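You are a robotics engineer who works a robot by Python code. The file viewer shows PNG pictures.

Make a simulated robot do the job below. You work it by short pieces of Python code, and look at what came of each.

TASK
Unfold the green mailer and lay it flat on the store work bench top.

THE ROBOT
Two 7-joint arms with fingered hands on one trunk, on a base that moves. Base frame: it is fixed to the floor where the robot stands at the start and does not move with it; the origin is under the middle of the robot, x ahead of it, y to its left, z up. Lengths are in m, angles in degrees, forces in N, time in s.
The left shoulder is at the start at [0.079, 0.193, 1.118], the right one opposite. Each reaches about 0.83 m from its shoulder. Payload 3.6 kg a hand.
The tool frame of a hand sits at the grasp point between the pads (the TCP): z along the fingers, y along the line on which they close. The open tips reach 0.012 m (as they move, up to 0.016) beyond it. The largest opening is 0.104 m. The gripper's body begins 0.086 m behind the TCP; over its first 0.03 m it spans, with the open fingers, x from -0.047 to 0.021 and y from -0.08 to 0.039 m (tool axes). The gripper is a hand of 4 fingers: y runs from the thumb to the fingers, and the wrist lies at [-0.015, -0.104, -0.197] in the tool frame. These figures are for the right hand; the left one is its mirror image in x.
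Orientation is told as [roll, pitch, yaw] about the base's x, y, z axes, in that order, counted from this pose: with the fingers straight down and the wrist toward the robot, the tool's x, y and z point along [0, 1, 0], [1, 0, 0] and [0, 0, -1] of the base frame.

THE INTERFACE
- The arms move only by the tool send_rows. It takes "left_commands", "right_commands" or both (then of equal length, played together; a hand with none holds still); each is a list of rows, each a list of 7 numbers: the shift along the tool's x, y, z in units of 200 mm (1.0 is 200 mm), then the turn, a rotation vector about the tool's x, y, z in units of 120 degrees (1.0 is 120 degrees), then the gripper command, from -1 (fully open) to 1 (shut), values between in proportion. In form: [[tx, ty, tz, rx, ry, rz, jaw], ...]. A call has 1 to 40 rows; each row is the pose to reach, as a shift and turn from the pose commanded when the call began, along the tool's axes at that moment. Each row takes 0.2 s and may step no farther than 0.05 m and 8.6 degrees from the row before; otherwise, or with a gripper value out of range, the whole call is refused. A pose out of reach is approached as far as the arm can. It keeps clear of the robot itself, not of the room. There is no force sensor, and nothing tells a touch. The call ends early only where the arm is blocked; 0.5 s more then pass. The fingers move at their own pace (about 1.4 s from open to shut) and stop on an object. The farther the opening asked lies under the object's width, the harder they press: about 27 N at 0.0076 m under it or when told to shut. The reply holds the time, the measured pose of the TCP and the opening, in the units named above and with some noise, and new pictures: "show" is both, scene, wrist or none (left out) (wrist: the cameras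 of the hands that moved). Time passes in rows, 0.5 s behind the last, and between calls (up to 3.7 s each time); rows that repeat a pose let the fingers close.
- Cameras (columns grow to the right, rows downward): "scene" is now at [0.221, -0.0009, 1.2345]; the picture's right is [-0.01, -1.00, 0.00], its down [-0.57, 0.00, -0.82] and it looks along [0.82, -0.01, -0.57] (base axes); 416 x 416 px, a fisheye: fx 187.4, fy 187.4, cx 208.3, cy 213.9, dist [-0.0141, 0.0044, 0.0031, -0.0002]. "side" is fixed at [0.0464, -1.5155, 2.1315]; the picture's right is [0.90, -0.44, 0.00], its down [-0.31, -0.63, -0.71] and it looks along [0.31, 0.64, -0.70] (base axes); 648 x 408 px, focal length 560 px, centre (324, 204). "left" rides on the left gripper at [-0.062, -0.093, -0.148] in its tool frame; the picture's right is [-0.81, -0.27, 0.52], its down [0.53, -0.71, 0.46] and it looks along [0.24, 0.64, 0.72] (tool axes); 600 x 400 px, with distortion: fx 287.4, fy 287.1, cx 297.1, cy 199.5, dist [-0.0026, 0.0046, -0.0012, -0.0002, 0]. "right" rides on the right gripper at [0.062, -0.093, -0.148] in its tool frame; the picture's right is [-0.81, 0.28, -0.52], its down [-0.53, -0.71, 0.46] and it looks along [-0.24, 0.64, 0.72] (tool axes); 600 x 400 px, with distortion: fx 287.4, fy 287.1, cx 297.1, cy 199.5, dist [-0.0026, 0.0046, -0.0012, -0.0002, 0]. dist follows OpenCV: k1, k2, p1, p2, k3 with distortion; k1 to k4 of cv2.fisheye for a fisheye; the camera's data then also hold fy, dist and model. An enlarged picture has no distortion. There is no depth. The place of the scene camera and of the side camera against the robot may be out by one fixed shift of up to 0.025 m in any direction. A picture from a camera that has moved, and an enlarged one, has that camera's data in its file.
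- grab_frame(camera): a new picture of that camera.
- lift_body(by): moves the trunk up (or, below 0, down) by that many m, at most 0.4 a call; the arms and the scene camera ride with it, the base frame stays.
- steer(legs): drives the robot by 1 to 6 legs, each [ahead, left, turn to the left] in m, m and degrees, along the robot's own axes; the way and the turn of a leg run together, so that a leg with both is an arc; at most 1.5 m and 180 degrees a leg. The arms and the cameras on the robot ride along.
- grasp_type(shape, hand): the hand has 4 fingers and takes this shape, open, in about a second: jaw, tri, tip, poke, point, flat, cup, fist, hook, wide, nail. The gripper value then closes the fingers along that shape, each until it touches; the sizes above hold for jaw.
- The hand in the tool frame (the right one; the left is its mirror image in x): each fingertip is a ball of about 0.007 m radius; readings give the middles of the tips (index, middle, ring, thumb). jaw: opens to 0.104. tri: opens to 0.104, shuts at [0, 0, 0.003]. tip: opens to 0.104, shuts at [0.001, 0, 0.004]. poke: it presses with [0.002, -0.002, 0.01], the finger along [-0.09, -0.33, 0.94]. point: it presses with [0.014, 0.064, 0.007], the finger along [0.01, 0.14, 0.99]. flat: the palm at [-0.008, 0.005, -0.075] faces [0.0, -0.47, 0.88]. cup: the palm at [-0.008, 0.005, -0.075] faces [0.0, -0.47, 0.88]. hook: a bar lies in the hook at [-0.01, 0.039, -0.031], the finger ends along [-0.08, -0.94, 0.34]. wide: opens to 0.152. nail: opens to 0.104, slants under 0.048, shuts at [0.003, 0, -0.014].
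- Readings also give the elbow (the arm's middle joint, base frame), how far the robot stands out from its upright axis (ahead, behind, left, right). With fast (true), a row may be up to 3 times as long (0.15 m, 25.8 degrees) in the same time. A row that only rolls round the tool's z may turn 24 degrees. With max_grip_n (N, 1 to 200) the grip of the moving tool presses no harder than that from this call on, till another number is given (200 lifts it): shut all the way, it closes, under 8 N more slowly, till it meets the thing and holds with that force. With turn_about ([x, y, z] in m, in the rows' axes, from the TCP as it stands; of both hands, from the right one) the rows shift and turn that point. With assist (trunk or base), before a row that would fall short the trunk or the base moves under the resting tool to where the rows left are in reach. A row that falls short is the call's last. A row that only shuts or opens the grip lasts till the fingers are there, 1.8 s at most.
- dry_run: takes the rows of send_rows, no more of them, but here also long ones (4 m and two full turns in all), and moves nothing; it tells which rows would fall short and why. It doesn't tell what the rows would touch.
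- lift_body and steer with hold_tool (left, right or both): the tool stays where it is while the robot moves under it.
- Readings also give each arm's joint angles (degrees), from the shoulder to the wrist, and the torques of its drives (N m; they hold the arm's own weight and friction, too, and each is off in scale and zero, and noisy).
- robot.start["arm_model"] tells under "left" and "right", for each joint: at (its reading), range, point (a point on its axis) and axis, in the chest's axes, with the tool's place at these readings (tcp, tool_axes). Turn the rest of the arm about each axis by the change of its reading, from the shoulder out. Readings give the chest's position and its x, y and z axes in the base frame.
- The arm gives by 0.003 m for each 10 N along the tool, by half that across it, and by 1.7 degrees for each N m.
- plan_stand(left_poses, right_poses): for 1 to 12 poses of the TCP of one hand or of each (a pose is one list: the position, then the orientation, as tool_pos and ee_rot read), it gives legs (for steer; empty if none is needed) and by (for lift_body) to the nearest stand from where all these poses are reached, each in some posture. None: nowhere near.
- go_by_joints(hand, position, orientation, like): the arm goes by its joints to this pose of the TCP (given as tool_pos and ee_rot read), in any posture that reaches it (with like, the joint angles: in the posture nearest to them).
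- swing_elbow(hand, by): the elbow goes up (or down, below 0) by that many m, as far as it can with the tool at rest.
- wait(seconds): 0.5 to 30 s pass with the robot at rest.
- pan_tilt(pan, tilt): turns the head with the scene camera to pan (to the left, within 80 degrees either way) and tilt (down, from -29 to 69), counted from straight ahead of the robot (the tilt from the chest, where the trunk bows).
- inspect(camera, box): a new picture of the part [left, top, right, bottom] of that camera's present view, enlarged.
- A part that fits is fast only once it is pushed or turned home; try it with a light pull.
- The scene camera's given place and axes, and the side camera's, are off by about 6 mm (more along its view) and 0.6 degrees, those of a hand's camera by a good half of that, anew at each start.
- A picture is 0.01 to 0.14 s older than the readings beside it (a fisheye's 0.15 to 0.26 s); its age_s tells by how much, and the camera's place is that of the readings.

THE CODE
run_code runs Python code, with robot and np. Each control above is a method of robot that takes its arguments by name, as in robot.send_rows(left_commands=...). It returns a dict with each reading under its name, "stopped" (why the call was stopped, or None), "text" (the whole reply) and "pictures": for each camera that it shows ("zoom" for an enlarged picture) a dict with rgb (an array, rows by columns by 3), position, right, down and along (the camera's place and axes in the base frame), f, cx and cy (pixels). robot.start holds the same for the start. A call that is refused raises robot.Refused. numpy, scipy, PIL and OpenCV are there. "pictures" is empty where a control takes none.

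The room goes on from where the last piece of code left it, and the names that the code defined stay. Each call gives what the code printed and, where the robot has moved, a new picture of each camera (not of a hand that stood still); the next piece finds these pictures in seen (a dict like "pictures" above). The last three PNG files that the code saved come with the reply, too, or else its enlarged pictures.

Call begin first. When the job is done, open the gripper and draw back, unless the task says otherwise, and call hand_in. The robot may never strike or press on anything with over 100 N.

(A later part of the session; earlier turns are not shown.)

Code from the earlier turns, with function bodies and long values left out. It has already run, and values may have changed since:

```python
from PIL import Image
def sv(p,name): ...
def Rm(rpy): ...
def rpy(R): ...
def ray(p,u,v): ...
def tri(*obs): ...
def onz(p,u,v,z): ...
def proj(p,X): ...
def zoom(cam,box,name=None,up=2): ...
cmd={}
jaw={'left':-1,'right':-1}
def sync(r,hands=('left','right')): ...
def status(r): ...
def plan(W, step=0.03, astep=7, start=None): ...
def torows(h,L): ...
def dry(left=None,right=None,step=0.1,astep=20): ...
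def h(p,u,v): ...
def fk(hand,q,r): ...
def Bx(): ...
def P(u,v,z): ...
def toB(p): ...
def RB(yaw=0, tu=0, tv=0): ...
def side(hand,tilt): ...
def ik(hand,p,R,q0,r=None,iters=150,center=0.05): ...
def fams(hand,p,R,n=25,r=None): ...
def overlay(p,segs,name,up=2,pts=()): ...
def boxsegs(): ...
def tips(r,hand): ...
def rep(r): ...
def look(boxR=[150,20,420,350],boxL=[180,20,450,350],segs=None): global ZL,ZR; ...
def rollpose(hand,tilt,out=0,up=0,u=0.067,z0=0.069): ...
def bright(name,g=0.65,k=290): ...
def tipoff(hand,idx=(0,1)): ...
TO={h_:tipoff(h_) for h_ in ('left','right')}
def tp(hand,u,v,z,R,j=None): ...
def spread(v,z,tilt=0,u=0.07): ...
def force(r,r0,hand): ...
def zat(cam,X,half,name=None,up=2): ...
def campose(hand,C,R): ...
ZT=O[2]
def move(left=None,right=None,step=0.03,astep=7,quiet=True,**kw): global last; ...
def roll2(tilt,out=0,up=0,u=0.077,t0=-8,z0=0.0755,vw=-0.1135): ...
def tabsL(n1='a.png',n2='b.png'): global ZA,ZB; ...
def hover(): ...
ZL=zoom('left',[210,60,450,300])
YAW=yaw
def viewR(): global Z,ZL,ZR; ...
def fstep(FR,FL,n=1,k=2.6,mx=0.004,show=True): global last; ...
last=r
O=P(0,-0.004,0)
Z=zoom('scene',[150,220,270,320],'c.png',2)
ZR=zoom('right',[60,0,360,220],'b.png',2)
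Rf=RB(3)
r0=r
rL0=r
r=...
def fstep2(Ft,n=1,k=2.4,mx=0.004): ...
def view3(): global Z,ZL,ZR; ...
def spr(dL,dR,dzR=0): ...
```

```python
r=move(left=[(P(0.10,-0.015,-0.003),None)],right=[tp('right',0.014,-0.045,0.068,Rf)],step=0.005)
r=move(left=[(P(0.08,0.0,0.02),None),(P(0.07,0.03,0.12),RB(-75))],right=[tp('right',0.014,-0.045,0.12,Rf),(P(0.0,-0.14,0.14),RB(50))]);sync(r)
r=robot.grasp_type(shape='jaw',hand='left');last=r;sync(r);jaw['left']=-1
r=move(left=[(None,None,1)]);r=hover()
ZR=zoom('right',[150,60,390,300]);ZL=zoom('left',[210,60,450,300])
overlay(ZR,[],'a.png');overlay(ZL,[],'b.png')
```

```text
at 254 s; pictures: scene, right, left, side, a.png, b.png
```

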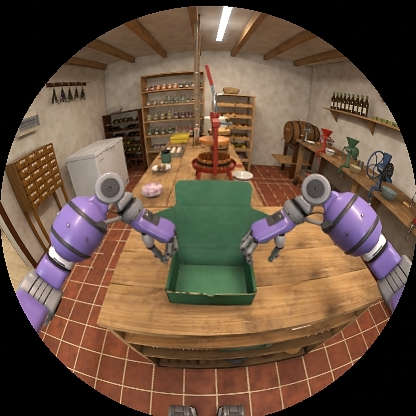

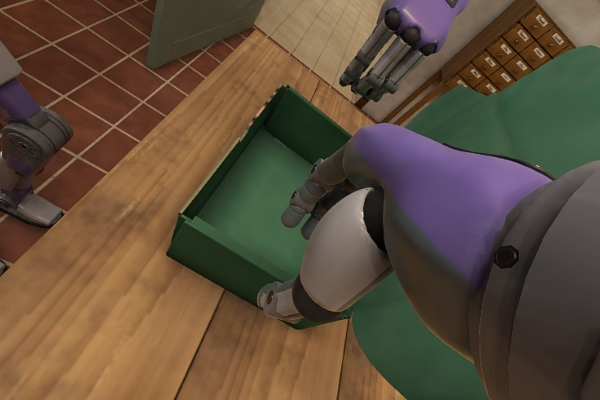

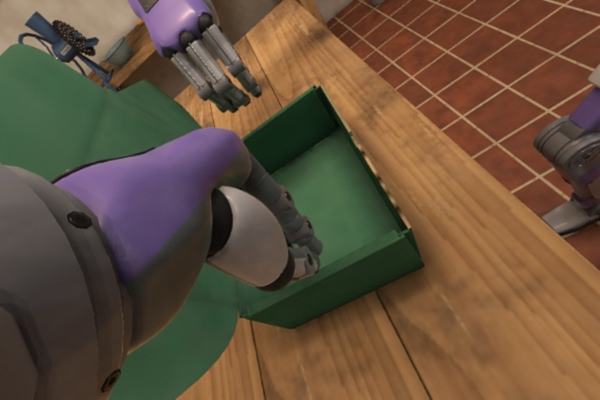

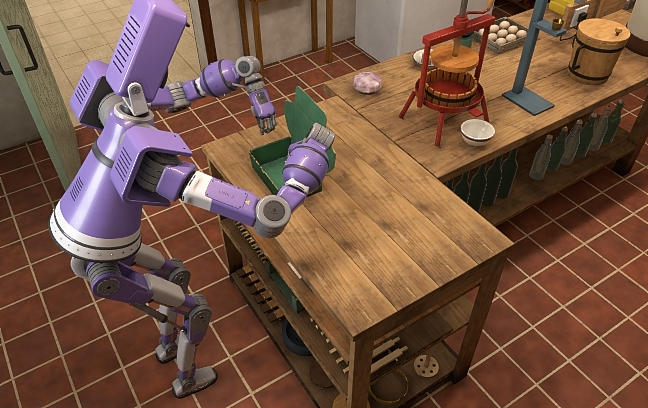

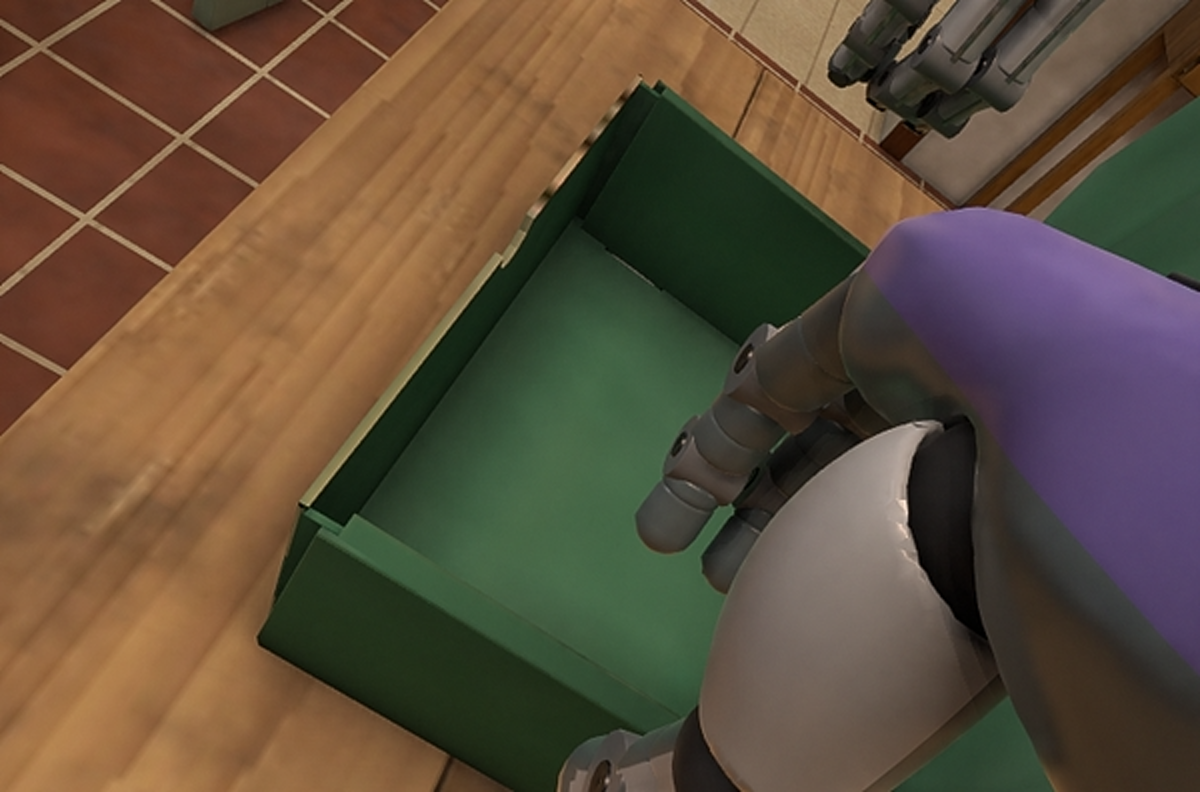

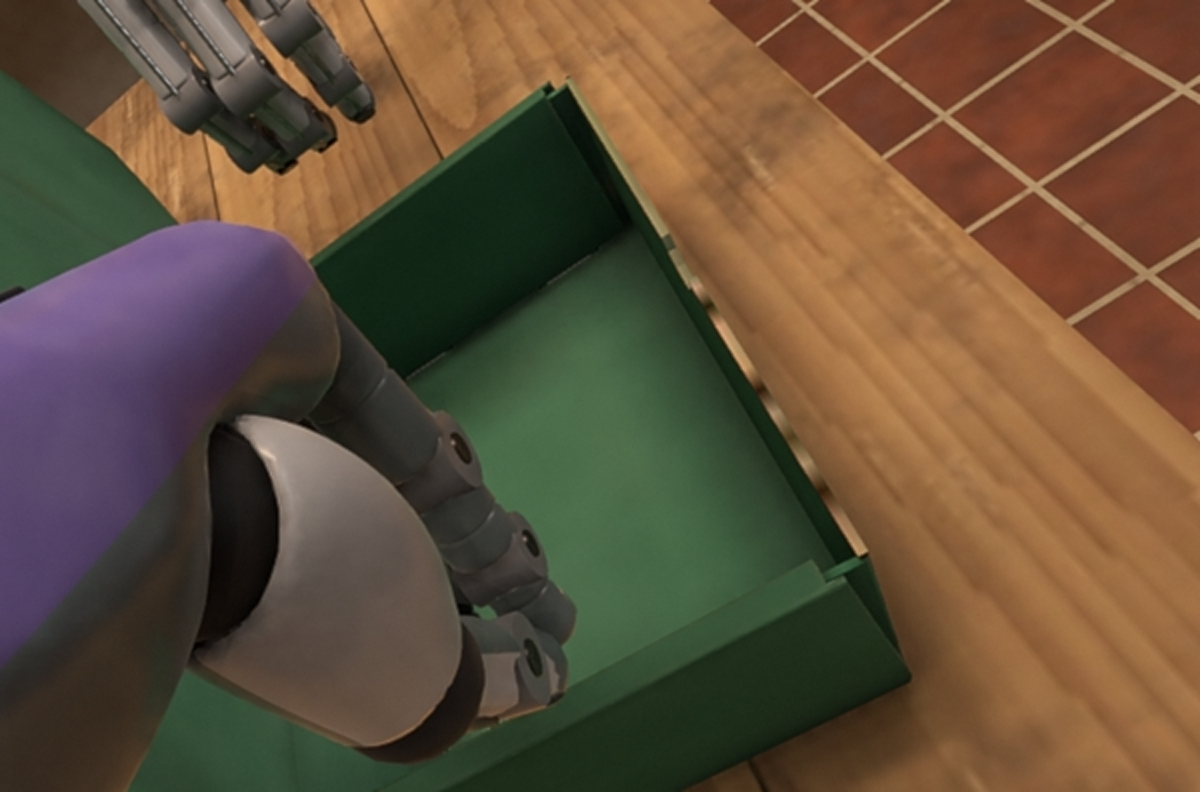

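```python
def setbox(a,b):
    global O,YAW
    print(toB(a[0]),a[1],toB(b[0]),b[1])
    mid=(a[0]+b[0])/2;d=b[0]-a[0];YAW=np.degrees(np.arctan2(-d[0],d[1]));O=np.array([mid[0],mid[1],ZT]);print(O,YAW)
setbox(tri(h(ZR,319,532),h(ZL,549,83)),tri(h(ZR,659,81),h(ZL,845,580)))
def roll3(tilt,up=0,out=0):
    return roll2(tilt,out=out,up=up,u=0.067,t0=-5,z0=0.058,vw=-0.1135)
r=move(left=[(P(0.07,-0.025,0.12),side('left',12))],right=[roll3(-5,0.07)])
rL0=move(left=[(P(0.07,-0.03,0.022),None)],right=[roll3(-5)]);r0=rL0;rep(r0)
r=move(left=[(P(0.07,-0.026,0.004),None)],step=0.005)
r=move(right=[(None,None,1)],max_grip_n=200);r=robot.wait(seconds=0.6);last=r
def pr(r): print('R',force(r,r0,'right'),'L',force(r,rL0,'left'),'tipsR',tips(r,'right')[:,1:].ravel(),r['right_finger_gap'])
pr(r)
def zt(name):
    p=zoom('left',[255,20,375,190]);im=np.clip((p['rgb']/255.)**0.6*320,0,255).astype('uint8');return im
shots=[zt('')]
for t,up,zl in ((0,0.004,0.0),(5,0.008,-0.004),(12,0.011,-0.008),(20,0.012,-0.008)):
    r=move(right=[roll3(t,up)],left=[(P(0.07,-0.023,zl),None)],step=0.002,astep=2);pr(r);shots.append(zt(''))
Image.fromarray(np.vstack([np.hstack([shots[0],shots[2]]),np.hstack([shots[3],shots[4]])])).save('a.png')
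ZA=zat('left',P(0.035,-0.11,0.003),35,'b.png');bright('b.png',0.6,330)
Z=zoom('scene',[200,240,270,310],'c.png',2)
```

```text
[-0.0151 -0.1161  0.0721] [0.0009, 0.0009] [-0.0065  0.122   0.0749] [0.0005, 0.0005]
[ 0.482   -0.13325  0.8205 ] 3.8508695501257337
left B [ 0.0703 -0.0267  0.0227] errB [0.3 3.3 0.7] rot errB [-0.8  0.4  0.2] gap 0.0001 tau [20.15, -5.68, 1.3, 6.43, 1.06, -0.13, -0.08]
right B [ 0.0666 -0.1153  0.0613] errB [-0.4 -2.1 -0.4] rot errB [-0.4  0.1  0.3] gap 0.0409 tau [16.33, 0.07, 7.58, 3.15, 1.0, 1.95, 0.13]
R [-3.2 -7.1 -0.4] L [  3.   -4.2 -20.2] tipsR [-0.108   0.0579 -0.107   0.0589 -0.1075  0.0624 -0.1268  0.0609] 0.0026
R [ -3.5 -10.1   7.8] L [  3.   -1.3 -26.6] tipsR [-0.1068  0.0613 -0.1065  0.0593 -0.1071  0.065  -0.126   0.0629] 0.0008
R [-4.1 -6.9 17.8] L [  1.5  -2.4 -33.3] tipsR [-0.1089  0.0612 -0.1093  0.0604 -0.1093  0.065  -0.1281  0.0611] 0.0008
R [-7.8 -5.3 23.6] L [  4.1  -5.9 -39.7] tipsR [-0.1076  0.0668 -0.1082  0.066  -0.1076  0.0699 -0.1258  0.0628] 0.0001
R [-7.2 -6.2 26.2] L [  3.6  -5.9 -40.3] tipsR [-0.1094  0.0678 -0.1099  0.067  -0.1089  0.0711 -0.1277  0.0609] 0.0001
at 265 s; pictures: scene, right, left, side, a.png, b.png, c.png
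```

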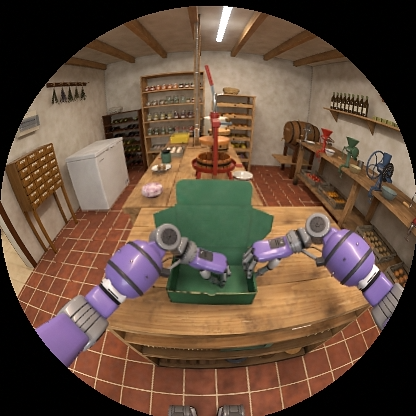

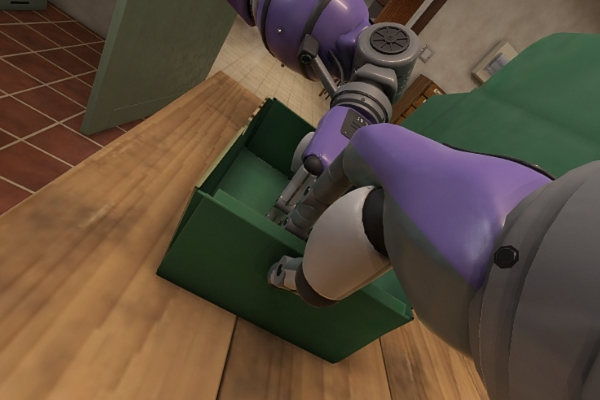

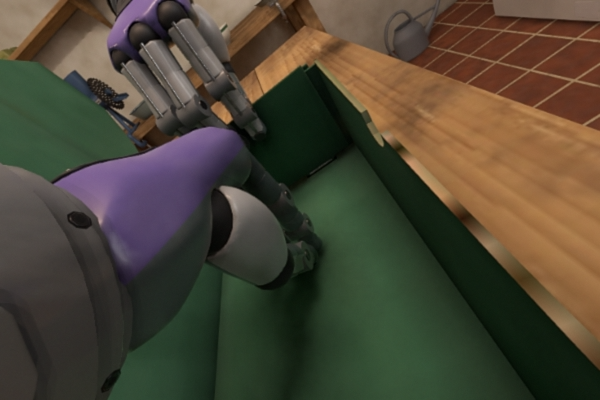

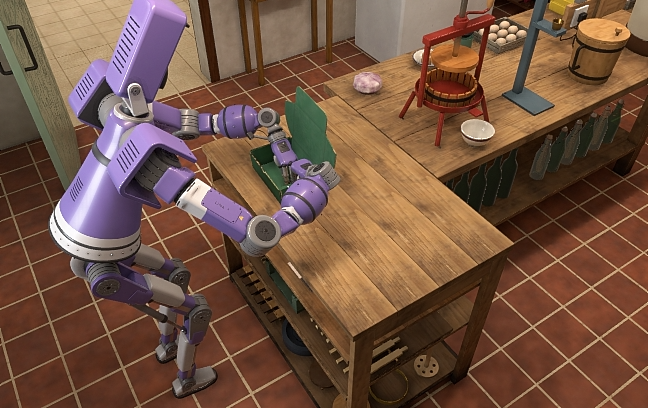

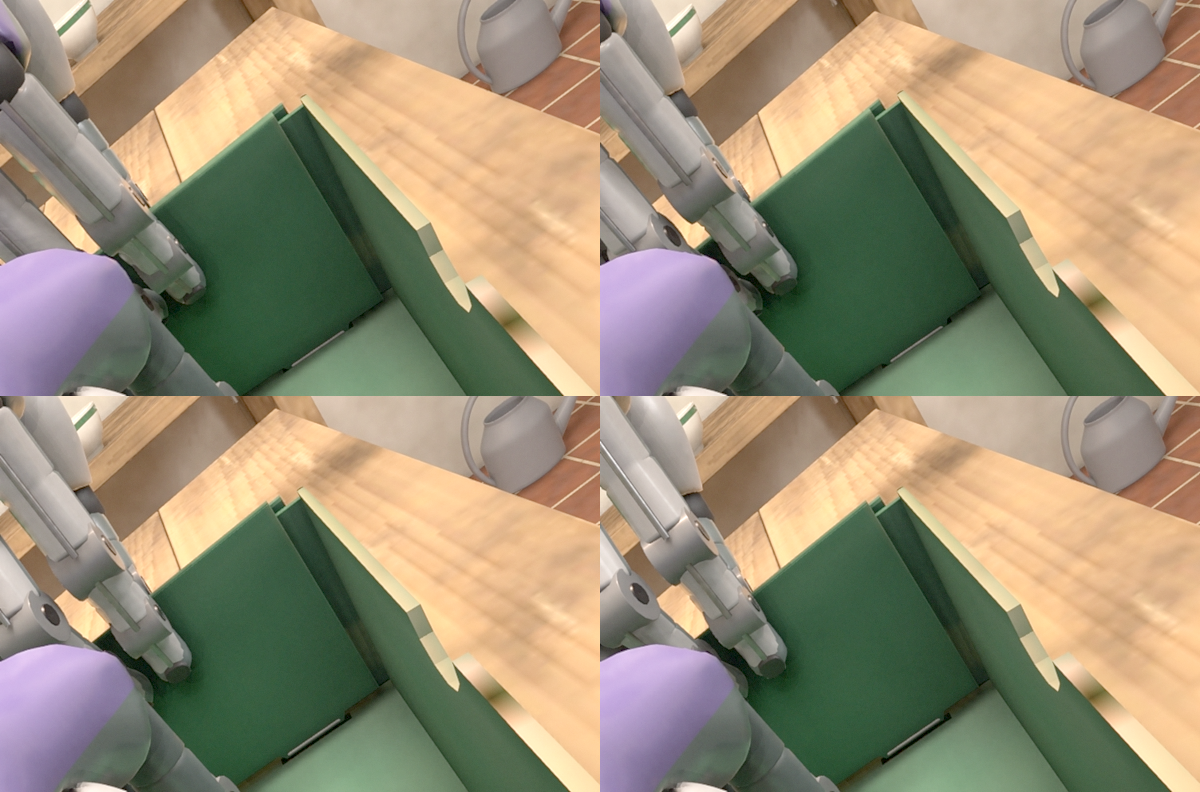

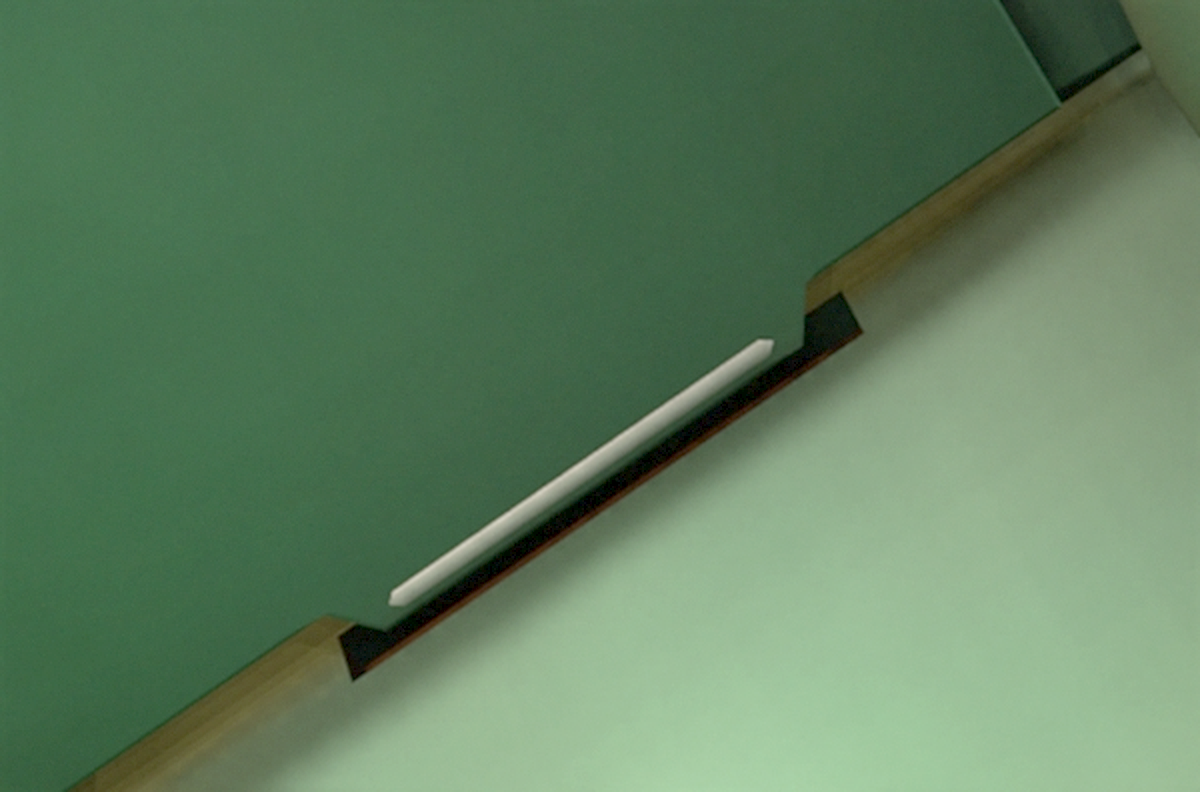

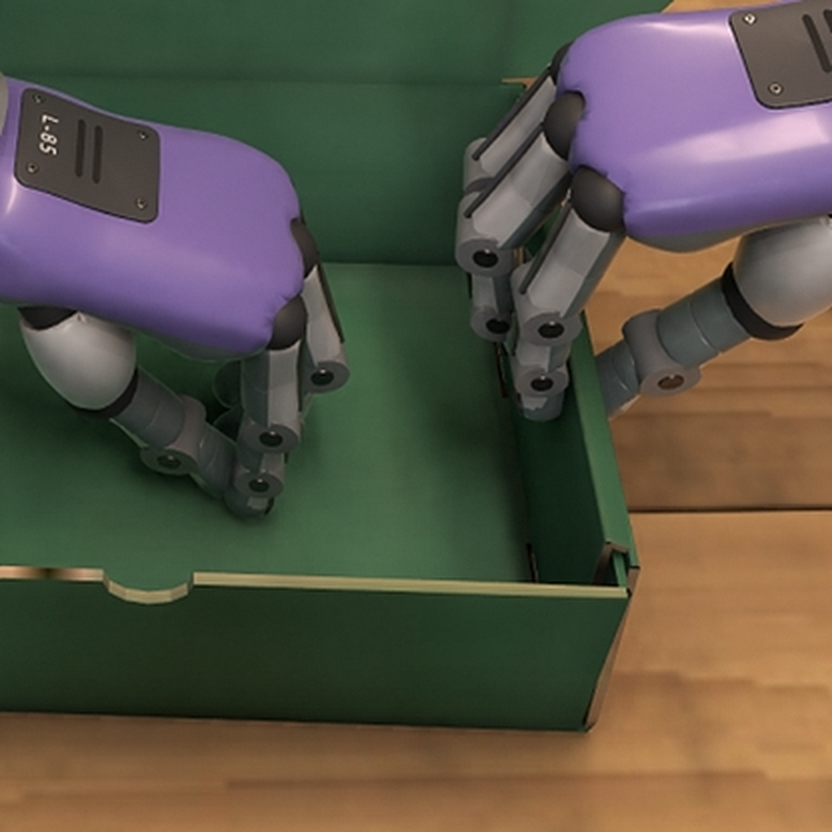

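```python
r=move(right=[roll3(30,0.011)],step=0.002,astep=2);pr(r)
r=move(right=[(cmd['right'][0]+np.array([0,0,-0.004]),None,-0.2)],left=[(P(0.07,-0.023,0.0),None)]);pr(r)
r=move(right=[(P(0.067,-0.135,0.13),side('right',15))],left=[(P(0.07,-0.023,0.02),None)],step=0.015)
r=move(left=[(P(0.07,0.03,0.025),side('left',5))],step=0.015)
ZL=zoom('left',[200,10,420,190],'a.png');bright('a.png')
Z=zoom('scene',[200,240,270,310],'c.png',2)
```

```text
R [-7.9 -6.3 24.1] L [  3.3  -5.4 -39.9] tipsR [-0.11    0.0703 -0.1086  0.0689 -0.108   0.0733 -0.1263  0.0611] 0.0001
R [-6.9 -6.   2. ] L [ -0.1   1.3 -22.8] tipsR [-0.107   0.0757 -0.1073  0.076  -0.1072  0.0797 -0.1291  0.0635] 0.0046
at 270 s; pictures: scene, right, left, side, a.png, c.png
```

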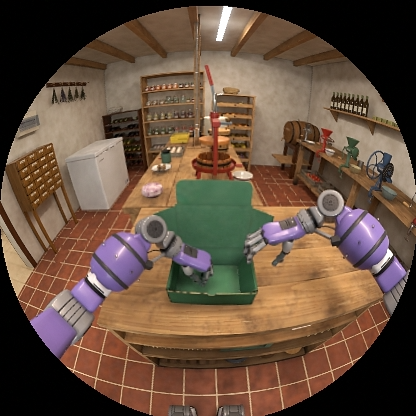

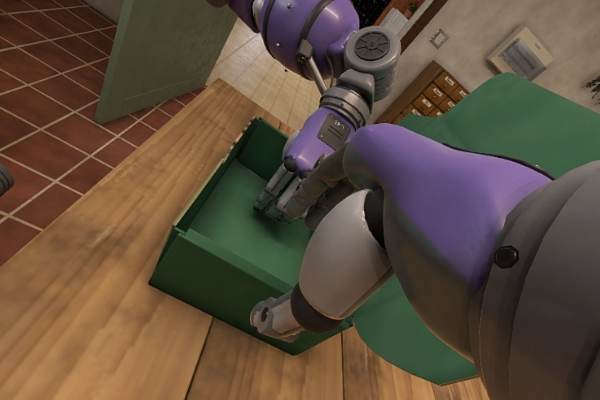

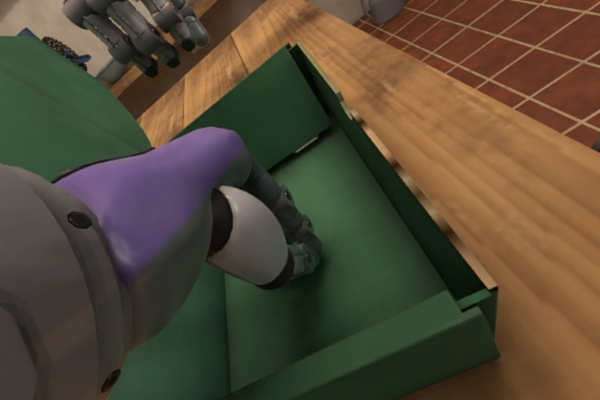

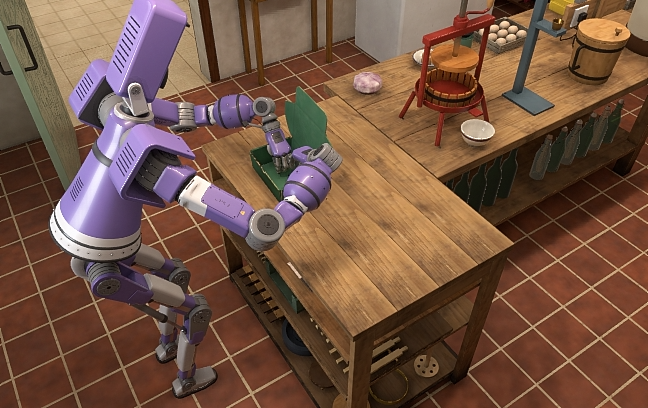

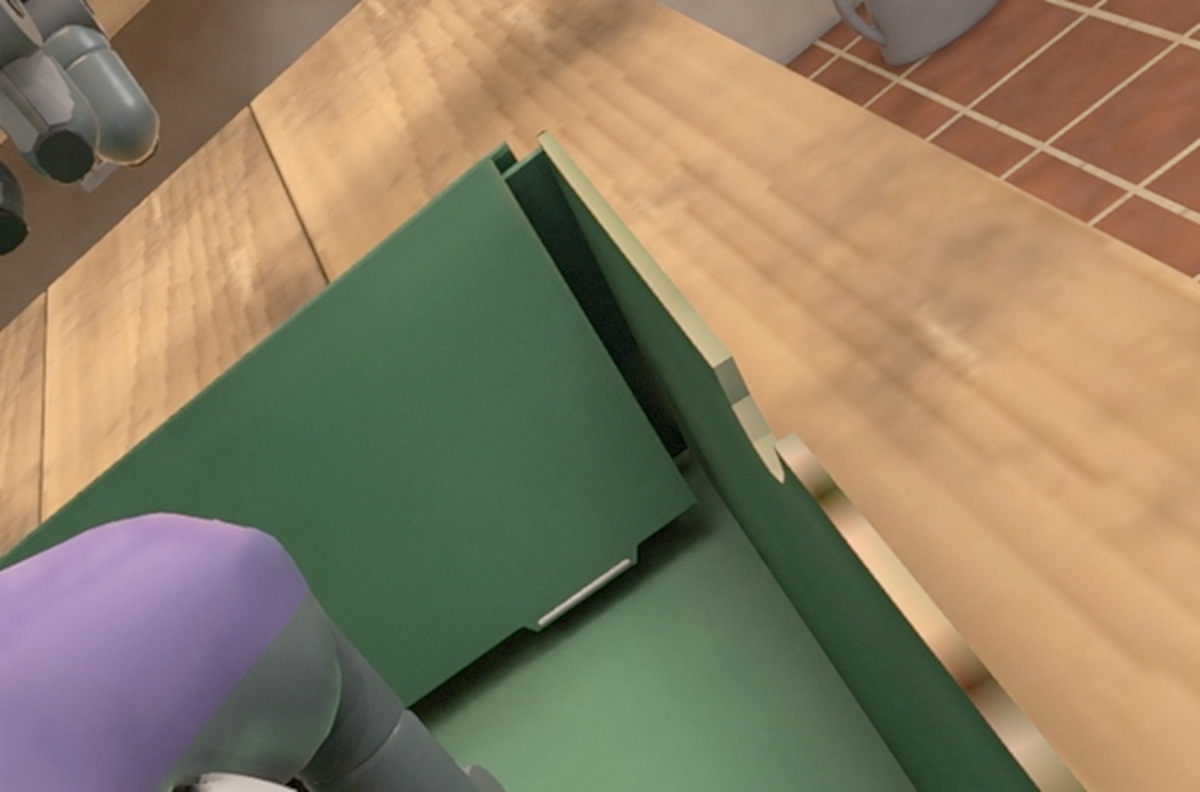

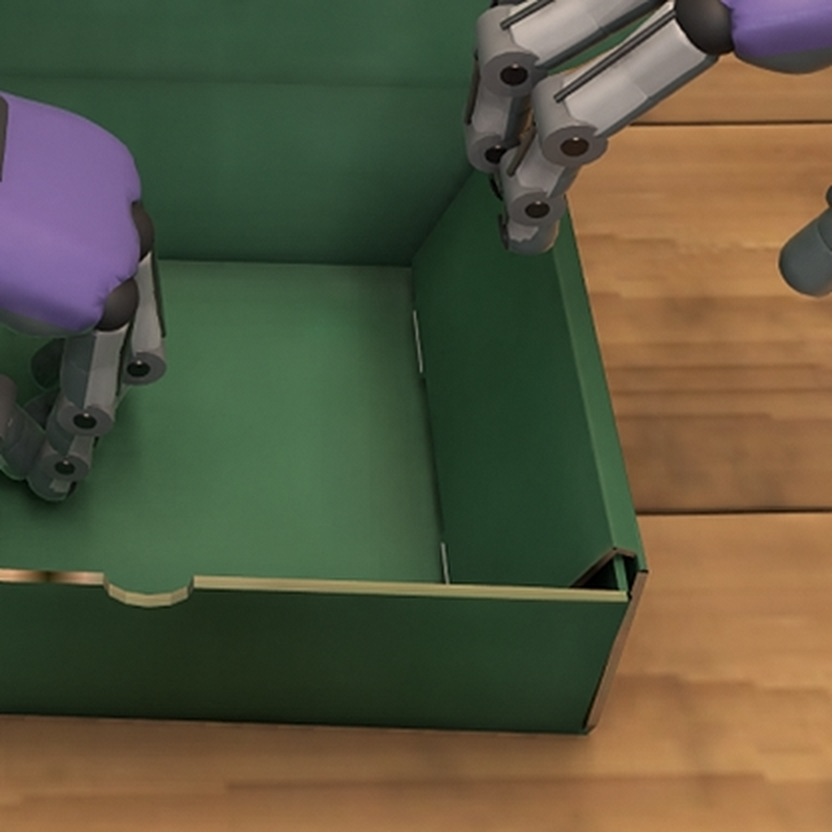

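```python
sync(last)
r=move(left=[(P(0.07,0.04,0.12),None,1),(P(0.067,0.115,0.125),side('left',0),0.45)],right=[(P(0.067,-0.10,0.135),None,1),(P(0.07,0.0,0.125),side('right',12),1)]);sync(r)
def rollL(tilt,up=0,out=0,u=0.067,t0=-2,z0=0.058,vw=0.1135):
    R00=side('left',t0);p0=P(u,vw+out,z0+up)-R00@np.array([0,0,0.0037])
    piv=P(u,vw+0.005+out,z0+up);R=side('left',tilt);dR=R@R00.T
    return (piv+dR@(p0-piv),R)
r=move(right=[(P(0.07,0.016,0.024),None)],left=[rollL(-2)],step=0.015);r0=r;rL0=r;rep(r)
r=move(right=[(P(0.07,0.013,0.004),None)],step=0.005)
r=move(left=[(None,None,1)],max_grip_n=200);r=robot.wait(seconds=0.6);last=r
def pl(r): print('R',force(r,r0,'right'),'L',force(r,rL0,'left'),'tipsL',tips(r,'left')[:,1:].ravel(),r['left_finger_gap'])
pl(r)
def zt():
    p=zoom('right',[225,20,345,190]);im=np.clip((p['rgb']/255.)**0.6*320,0,255).astype('uint8');return im
shots=[]
for t,up,zl in ((2,0.004,0.0),(7,0.008,-0.005),(14,0.011,-0.009),(22,0.012,-0.009)):
    r=move(left=[rollL(t,up)],right=[(P(0.07,0.010,zl),None)],step=0.002,astep=2);pl(r);shots.append(zt())
Image.fromarray(np.vstack([np.hstack(shots[:2]),np.hstack(shots[2:])])).save('a.png')
Z=zoom('scene',[150,240,270,310],'c.png',2)
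```

```text
left B [0.0695 0.1125 0.058 ] errB [ 2.5 -0.8 -3.7] rot errB [ 0.  -0.2  0.3] gap 0.0263 tau [22.07, 2.84, 5.39, 3.53, 0.34, -0.53, 0.05]
right B [0.0715 0.0151 0.0248] errB [ 1.5 -0.9  0.8] rot errB [-0.  -0.1 -0. ] gap 0.0003 tau [14.98, 1.43, 5.88, 3.18, 0.74, 0.33, 0.0]
R [  2.6   0.3 -14.7] L [1.3 0.4 0.9] tipsL [0.1018 0.0561 0.1011 0.0569 0.1024 0.0587 0.1212 0.0577] 0.0019
R [  4.2  -3.8 -22.6] L [-1.5  4.8 11.6] tipsL [0.1035 0.0553 0.1027 0.0552 0.1037 0.058  0.123  0.0557] 0.0017
R [  6.2  -1.2 -30.2] L [-0.4  5.2 21.4] tipsL [0.1046 0.0571 0.1034 0.0587 0.1045 0.0612 0.123  0.0573] 0.0012
R [  7.   -1.4 -38.2] L [-0.9  8.5 25.7] tipsL [0.1038 0.0589 0.1032 0.0605 0.1024 0.0621 0.1226 0.057 ] 0.0008
R [  6.3  -1.9 -38.2] L [-0.9  8.6 26.3] tipsL [0.1039 0.0594 0.1037 0.0611 0.1031 0.0628 0.1224 0.055 ] 0.0008
at 282 s; pictures: scene, right, left, side, a.png, c.png
```

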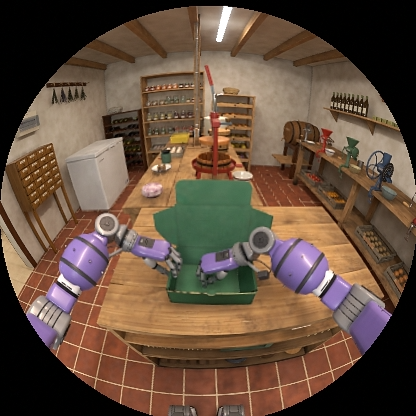

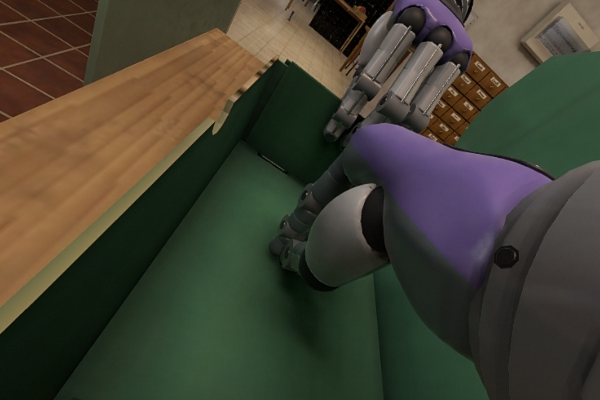

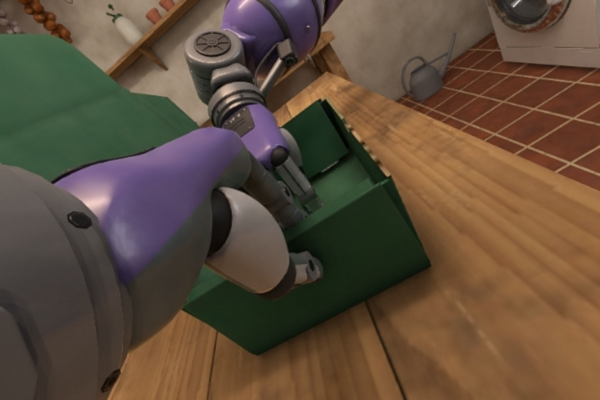

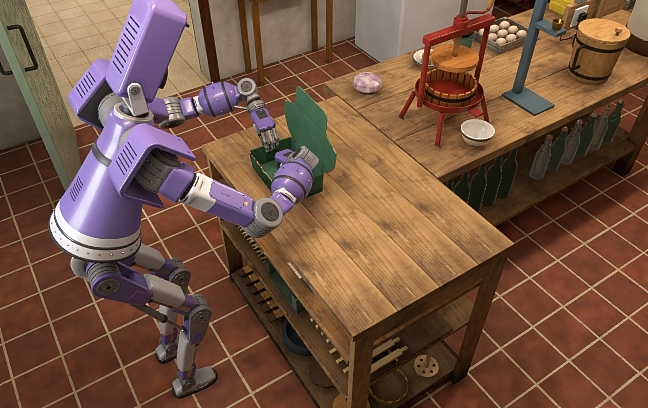

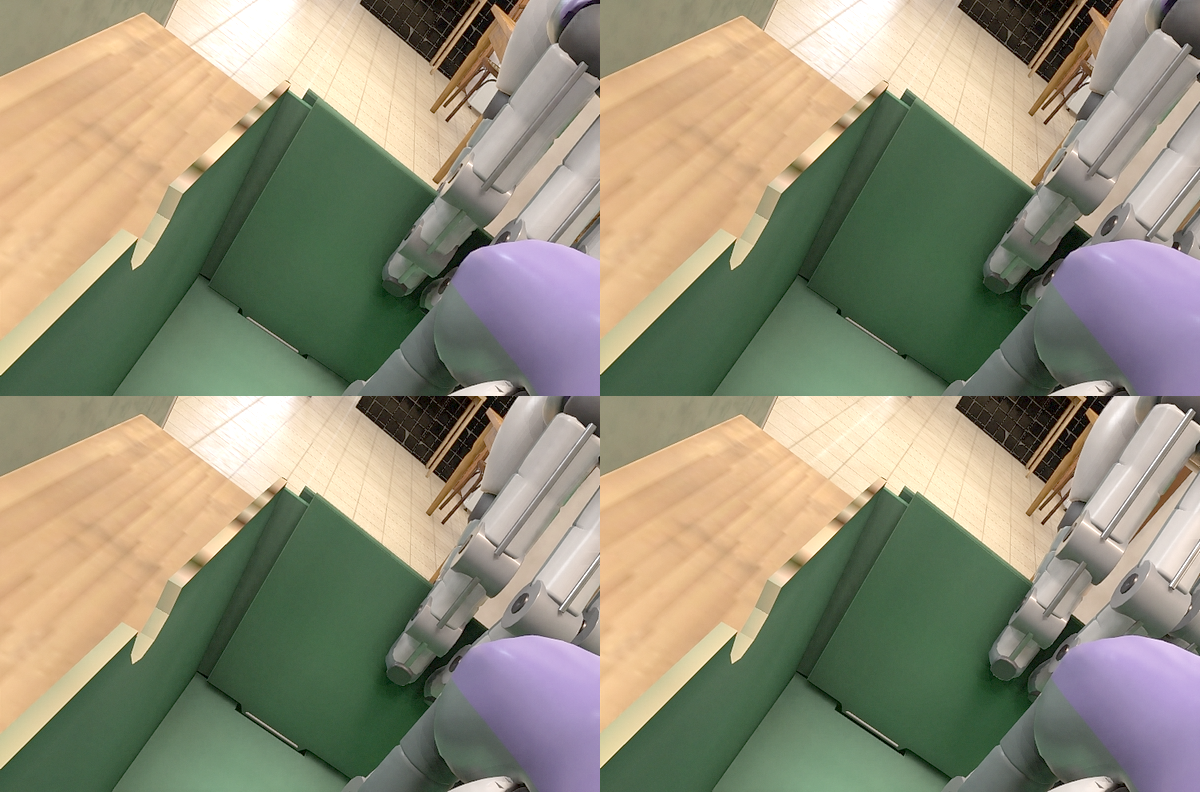

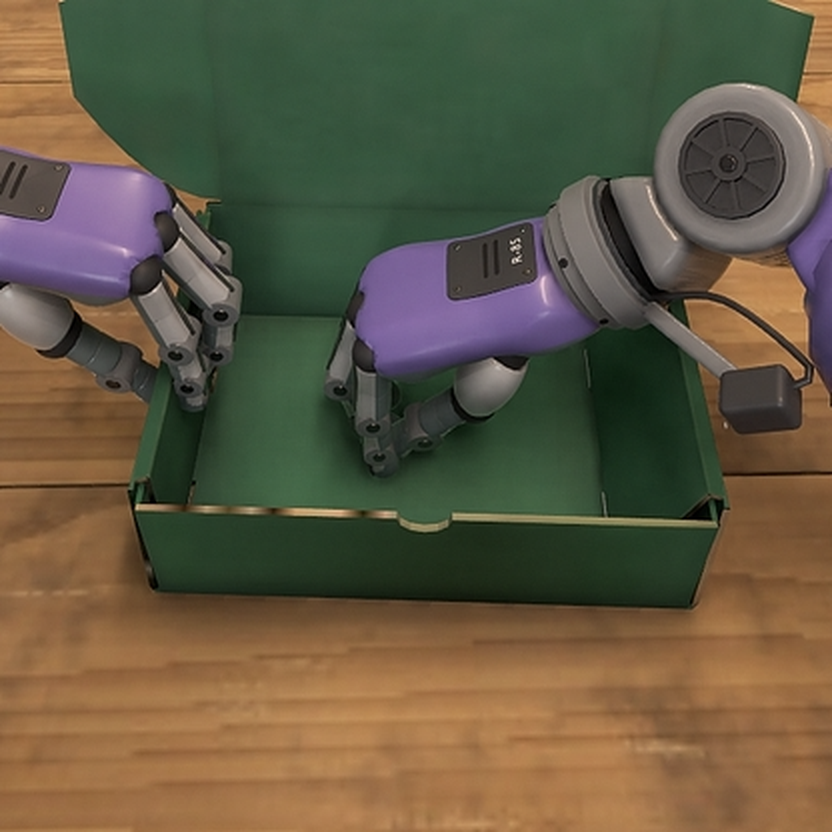

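```python
r=move(left=[rollL(36,0.012)],step=0.002,astep=2);pl(r)
ZA=zat('right',P(0.035,0.11,0.003),35,'b.png');bright('b.png',0.6,330)
r=move(left=[(cmd['left'][0]+np.array([0,0,-0.004]),None,-0.2)],right=[(P(0.07,0.010,0.0),None)]);r=robot.wait(seconds=0.6);last=r;pl(r)
r=move(left=[(P(0.067,0.135,0.13),side('left',15))],right=[(P(0.07,0.01,0.025),None)],step=0.015)
r=move(right=[(P(0.07,-0.01,0.12),None)]);sync(r);r=hover()
ZR=zoom('right',[150,60,390,300]);ZL=zoom('left',[210,60,450,300])
overlay(ZR,[],'a.png');overlay(ZL,[],'b.png')
Z=zoom('scene',[150,240,270,310],'c.png',2)
```

```text
R [  5.9  -2.5 -38.4] L [-3.6  8.4 21.8] tipsL [0.1039 0.0659 0.1031 0.0662 0.1029 0.0679 0.1206 0.0547] 0.0011
R [  1.   -4.3 -21.6] L [-2.  -2.3 -0.7] tipsL [0.085  0.0888 0.0848 0.0898 0.088  0.0916 0.143  0.0486] 0.0523
at 289 s; pictures: scene, right, left, side, a.png, b.png, c.png
```

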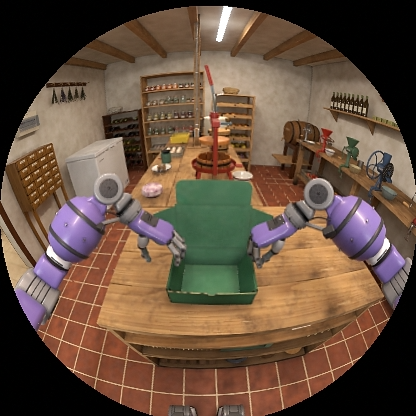

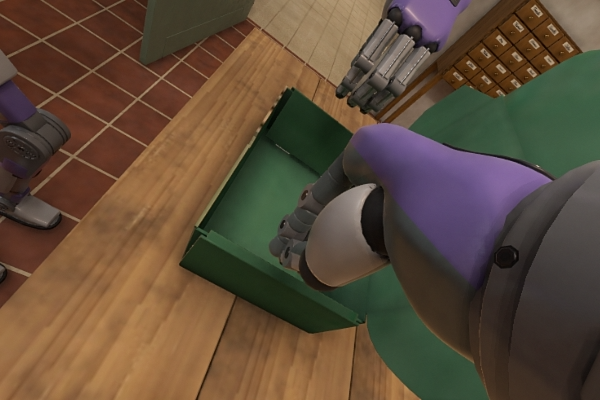

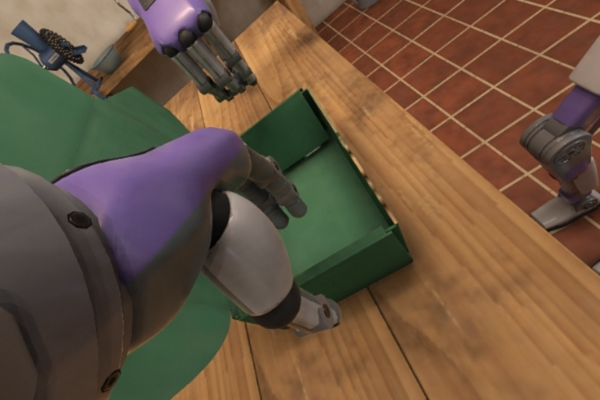

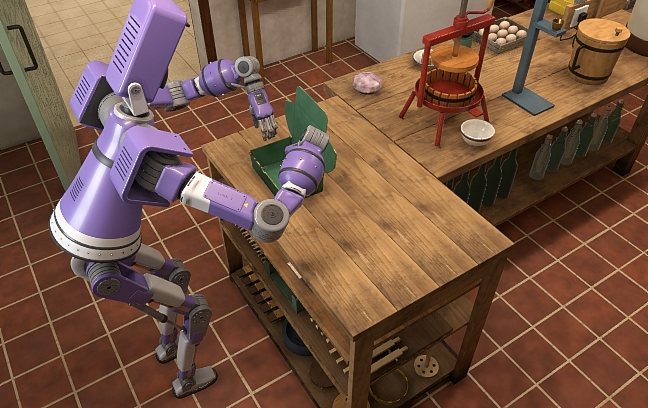

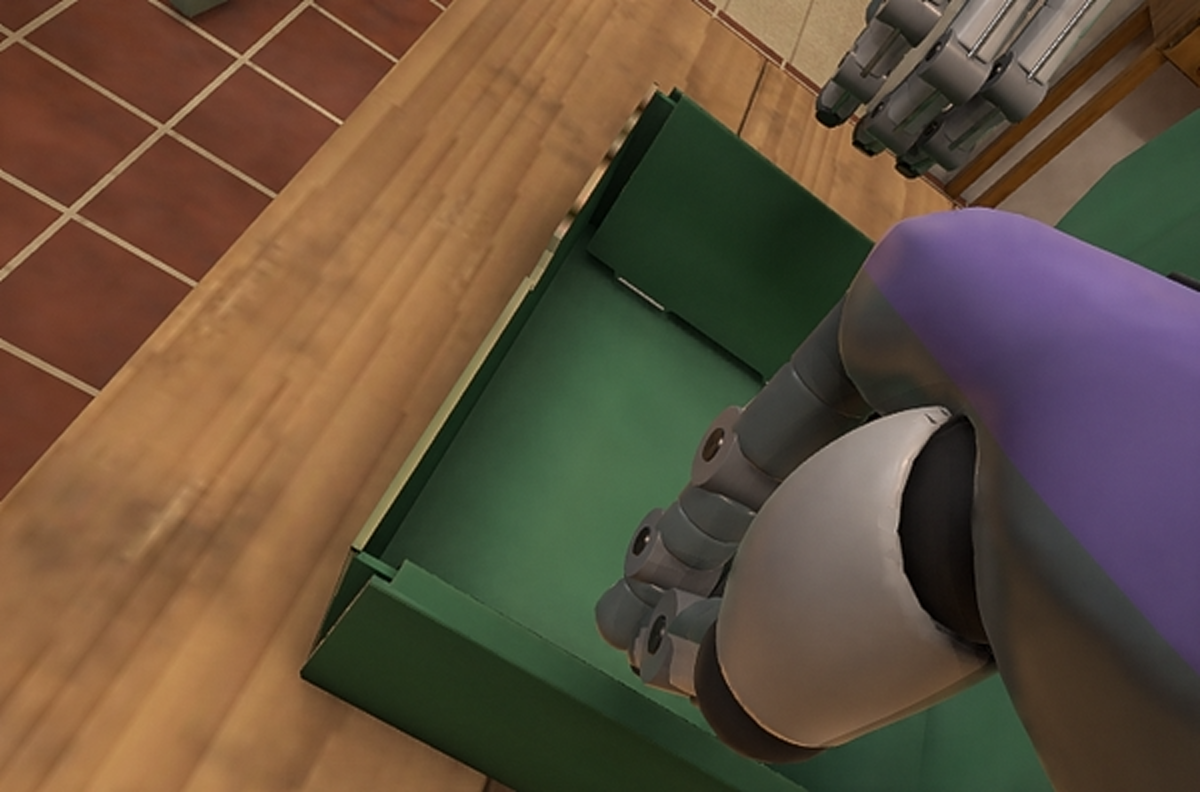

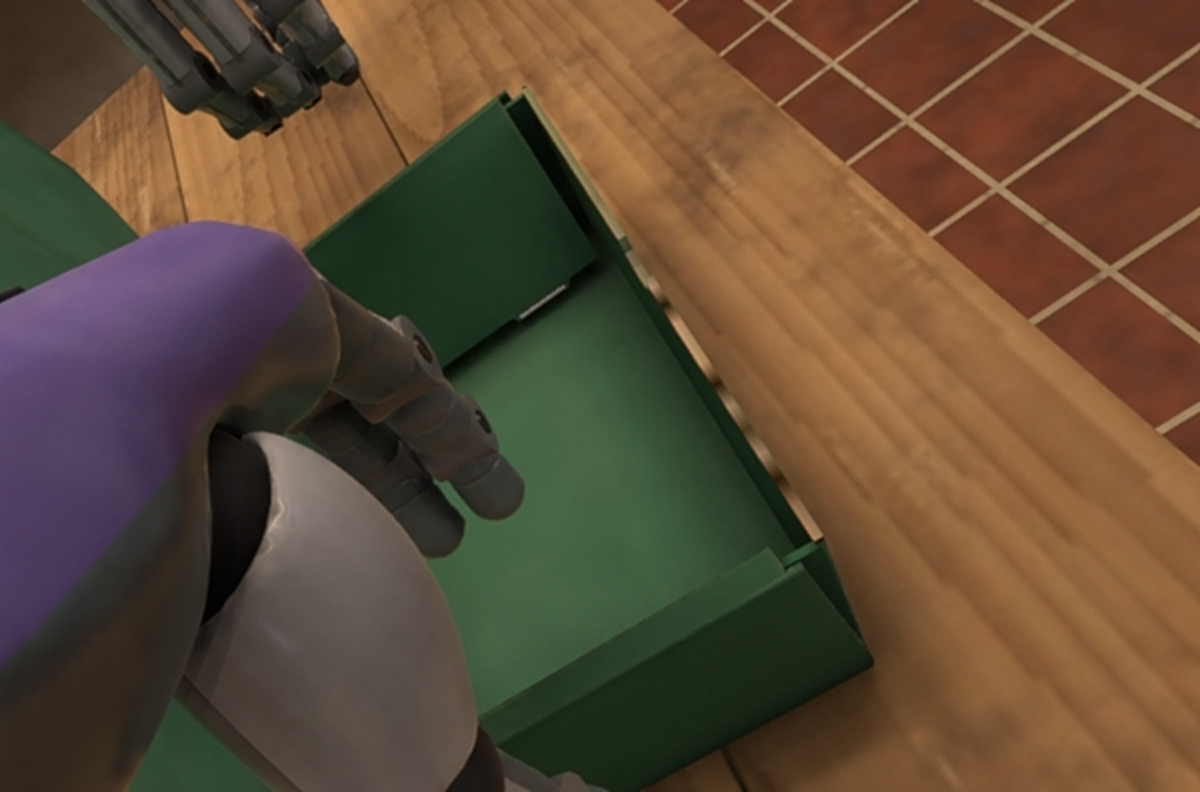

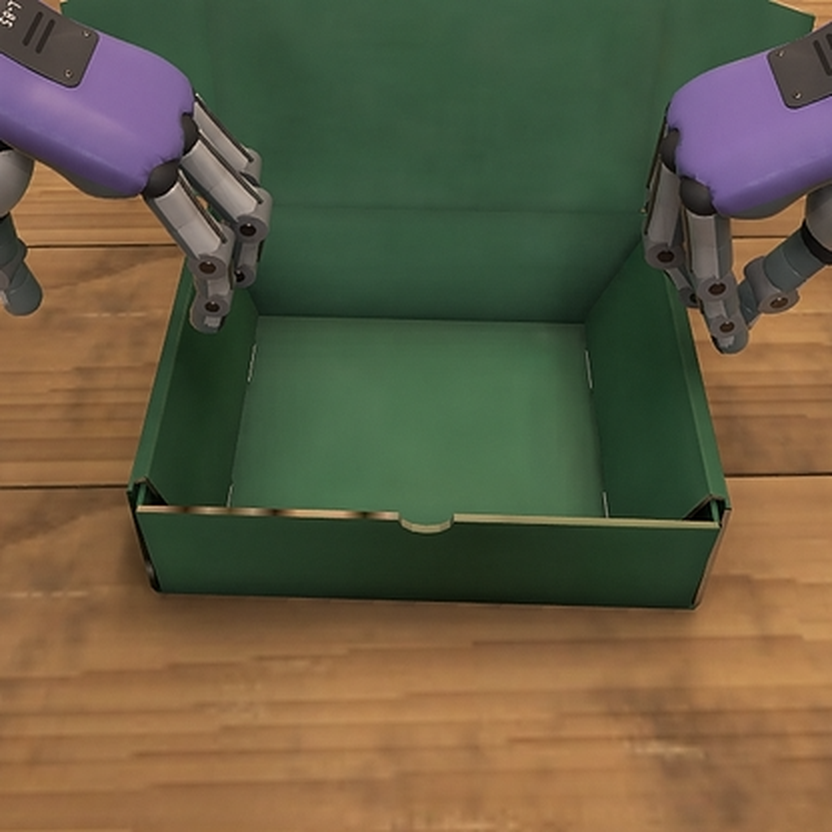

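```python
setbox(tri(h(ZR,371,584),h(ZL,504,92)),tri(h(ZR,676,88),h(ZL,803,567)))
print('flapR corner',toB(onz(ZL,597/2,258/2,ZT+0.005)))
for hand in ('left','right'):
    r=robot.grasp_type(shape='tri',hand=hand);jaw[hand]=-1
last=r;sync(r)
r=move(left=[(None,None,0.2)],right=[(None,None,0.2)]);TO={h_:tipoff(h_) for h_ in ('left','right')}
def spread(v,z,tilt=0,u=0.075): return dict(left=[tp('left',u,v,z,side('left',tilt))],right=[tp('right',u,-v,z,side('right',tilt))])
r=move(**spread(0.092,0.11));r=move(**spread(0.092,0.084));
def fix(hand,target,idx=(0,1)):
    e=tips(last,hand)[list(idx)].mean(0)-np.array(target);p,R=cmd[hand];cmd[hand]=(p+Bx()@e,R);return e
print(fix('left',(0.075,0.092,0.084)),fix('right',(0.075,-0.092,0.084)))
r0=move(**spread(0.097,0.084));rL0=r0
def pb(r): print('L',force(r,rL0,'left'),tips(r,'left')[:2,1:].ravel(),'R',force(r,r0,'right'),tips(r,'right')[:2,1:].ravel())
for v in (0.103,0.107,0.111,0.115):
    r=move(**spread(v,0.084),step=0.002);pb(r)
def viewB():
    global ZR,ZL,Z
    ZR=zoom('right',[160,20,400,280],'a.png');ZL=zoom('left',[200,20,440,280],'b.png');bright('a.png');bright('b.png')
    Z=zoom('scene',[150,235,275,315],'c.png',2)
viewB()
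```

```text
[ 0.0016 -0.1231  0.0717] [0.0011, 0.0011] [0.0004 0.1184 0.0753] [0.0006, 0.0006]
[ 0.48315 -0.13555  0.8205 ] 4.154910482659595
flapR corner [ 0.0076 -0.0831  0.005 ]
[ 0.003   -0.00095  0.00205] [ 5.00e-05  2.25e-03 -1.50e-04]
L [0.2 0.2 0.1] [0.1041 0.0833 0.1028 0.0833] R [-0.1 -0.2  1.1] [-0.1044  0.0837 -0.1046  0.0838]
L [-0.7  2.3  0.2] [0.1057 0.0833 0.1055 0.0833] R [ 0.  -1.4  0.2] [-0.106   0.084  -0.1064  0.0833]
L [-1.6  5.1  0.5] [0.107  0.084  0.107  0.0833] R [ 0.1 -4.5 -1. ] [-0.1081  0.0838 -0.108   0.0847]
L [-3.6 10.6  0.2] [0.1081 0.0855 0.1086 0.0846] R [ 0.8 -9.3 -3.4] [-0.1101  0.086  -0.1083  0.0853]
at 299 s; pictures: scene, right, left, side, a.png, b.png, c.png
```

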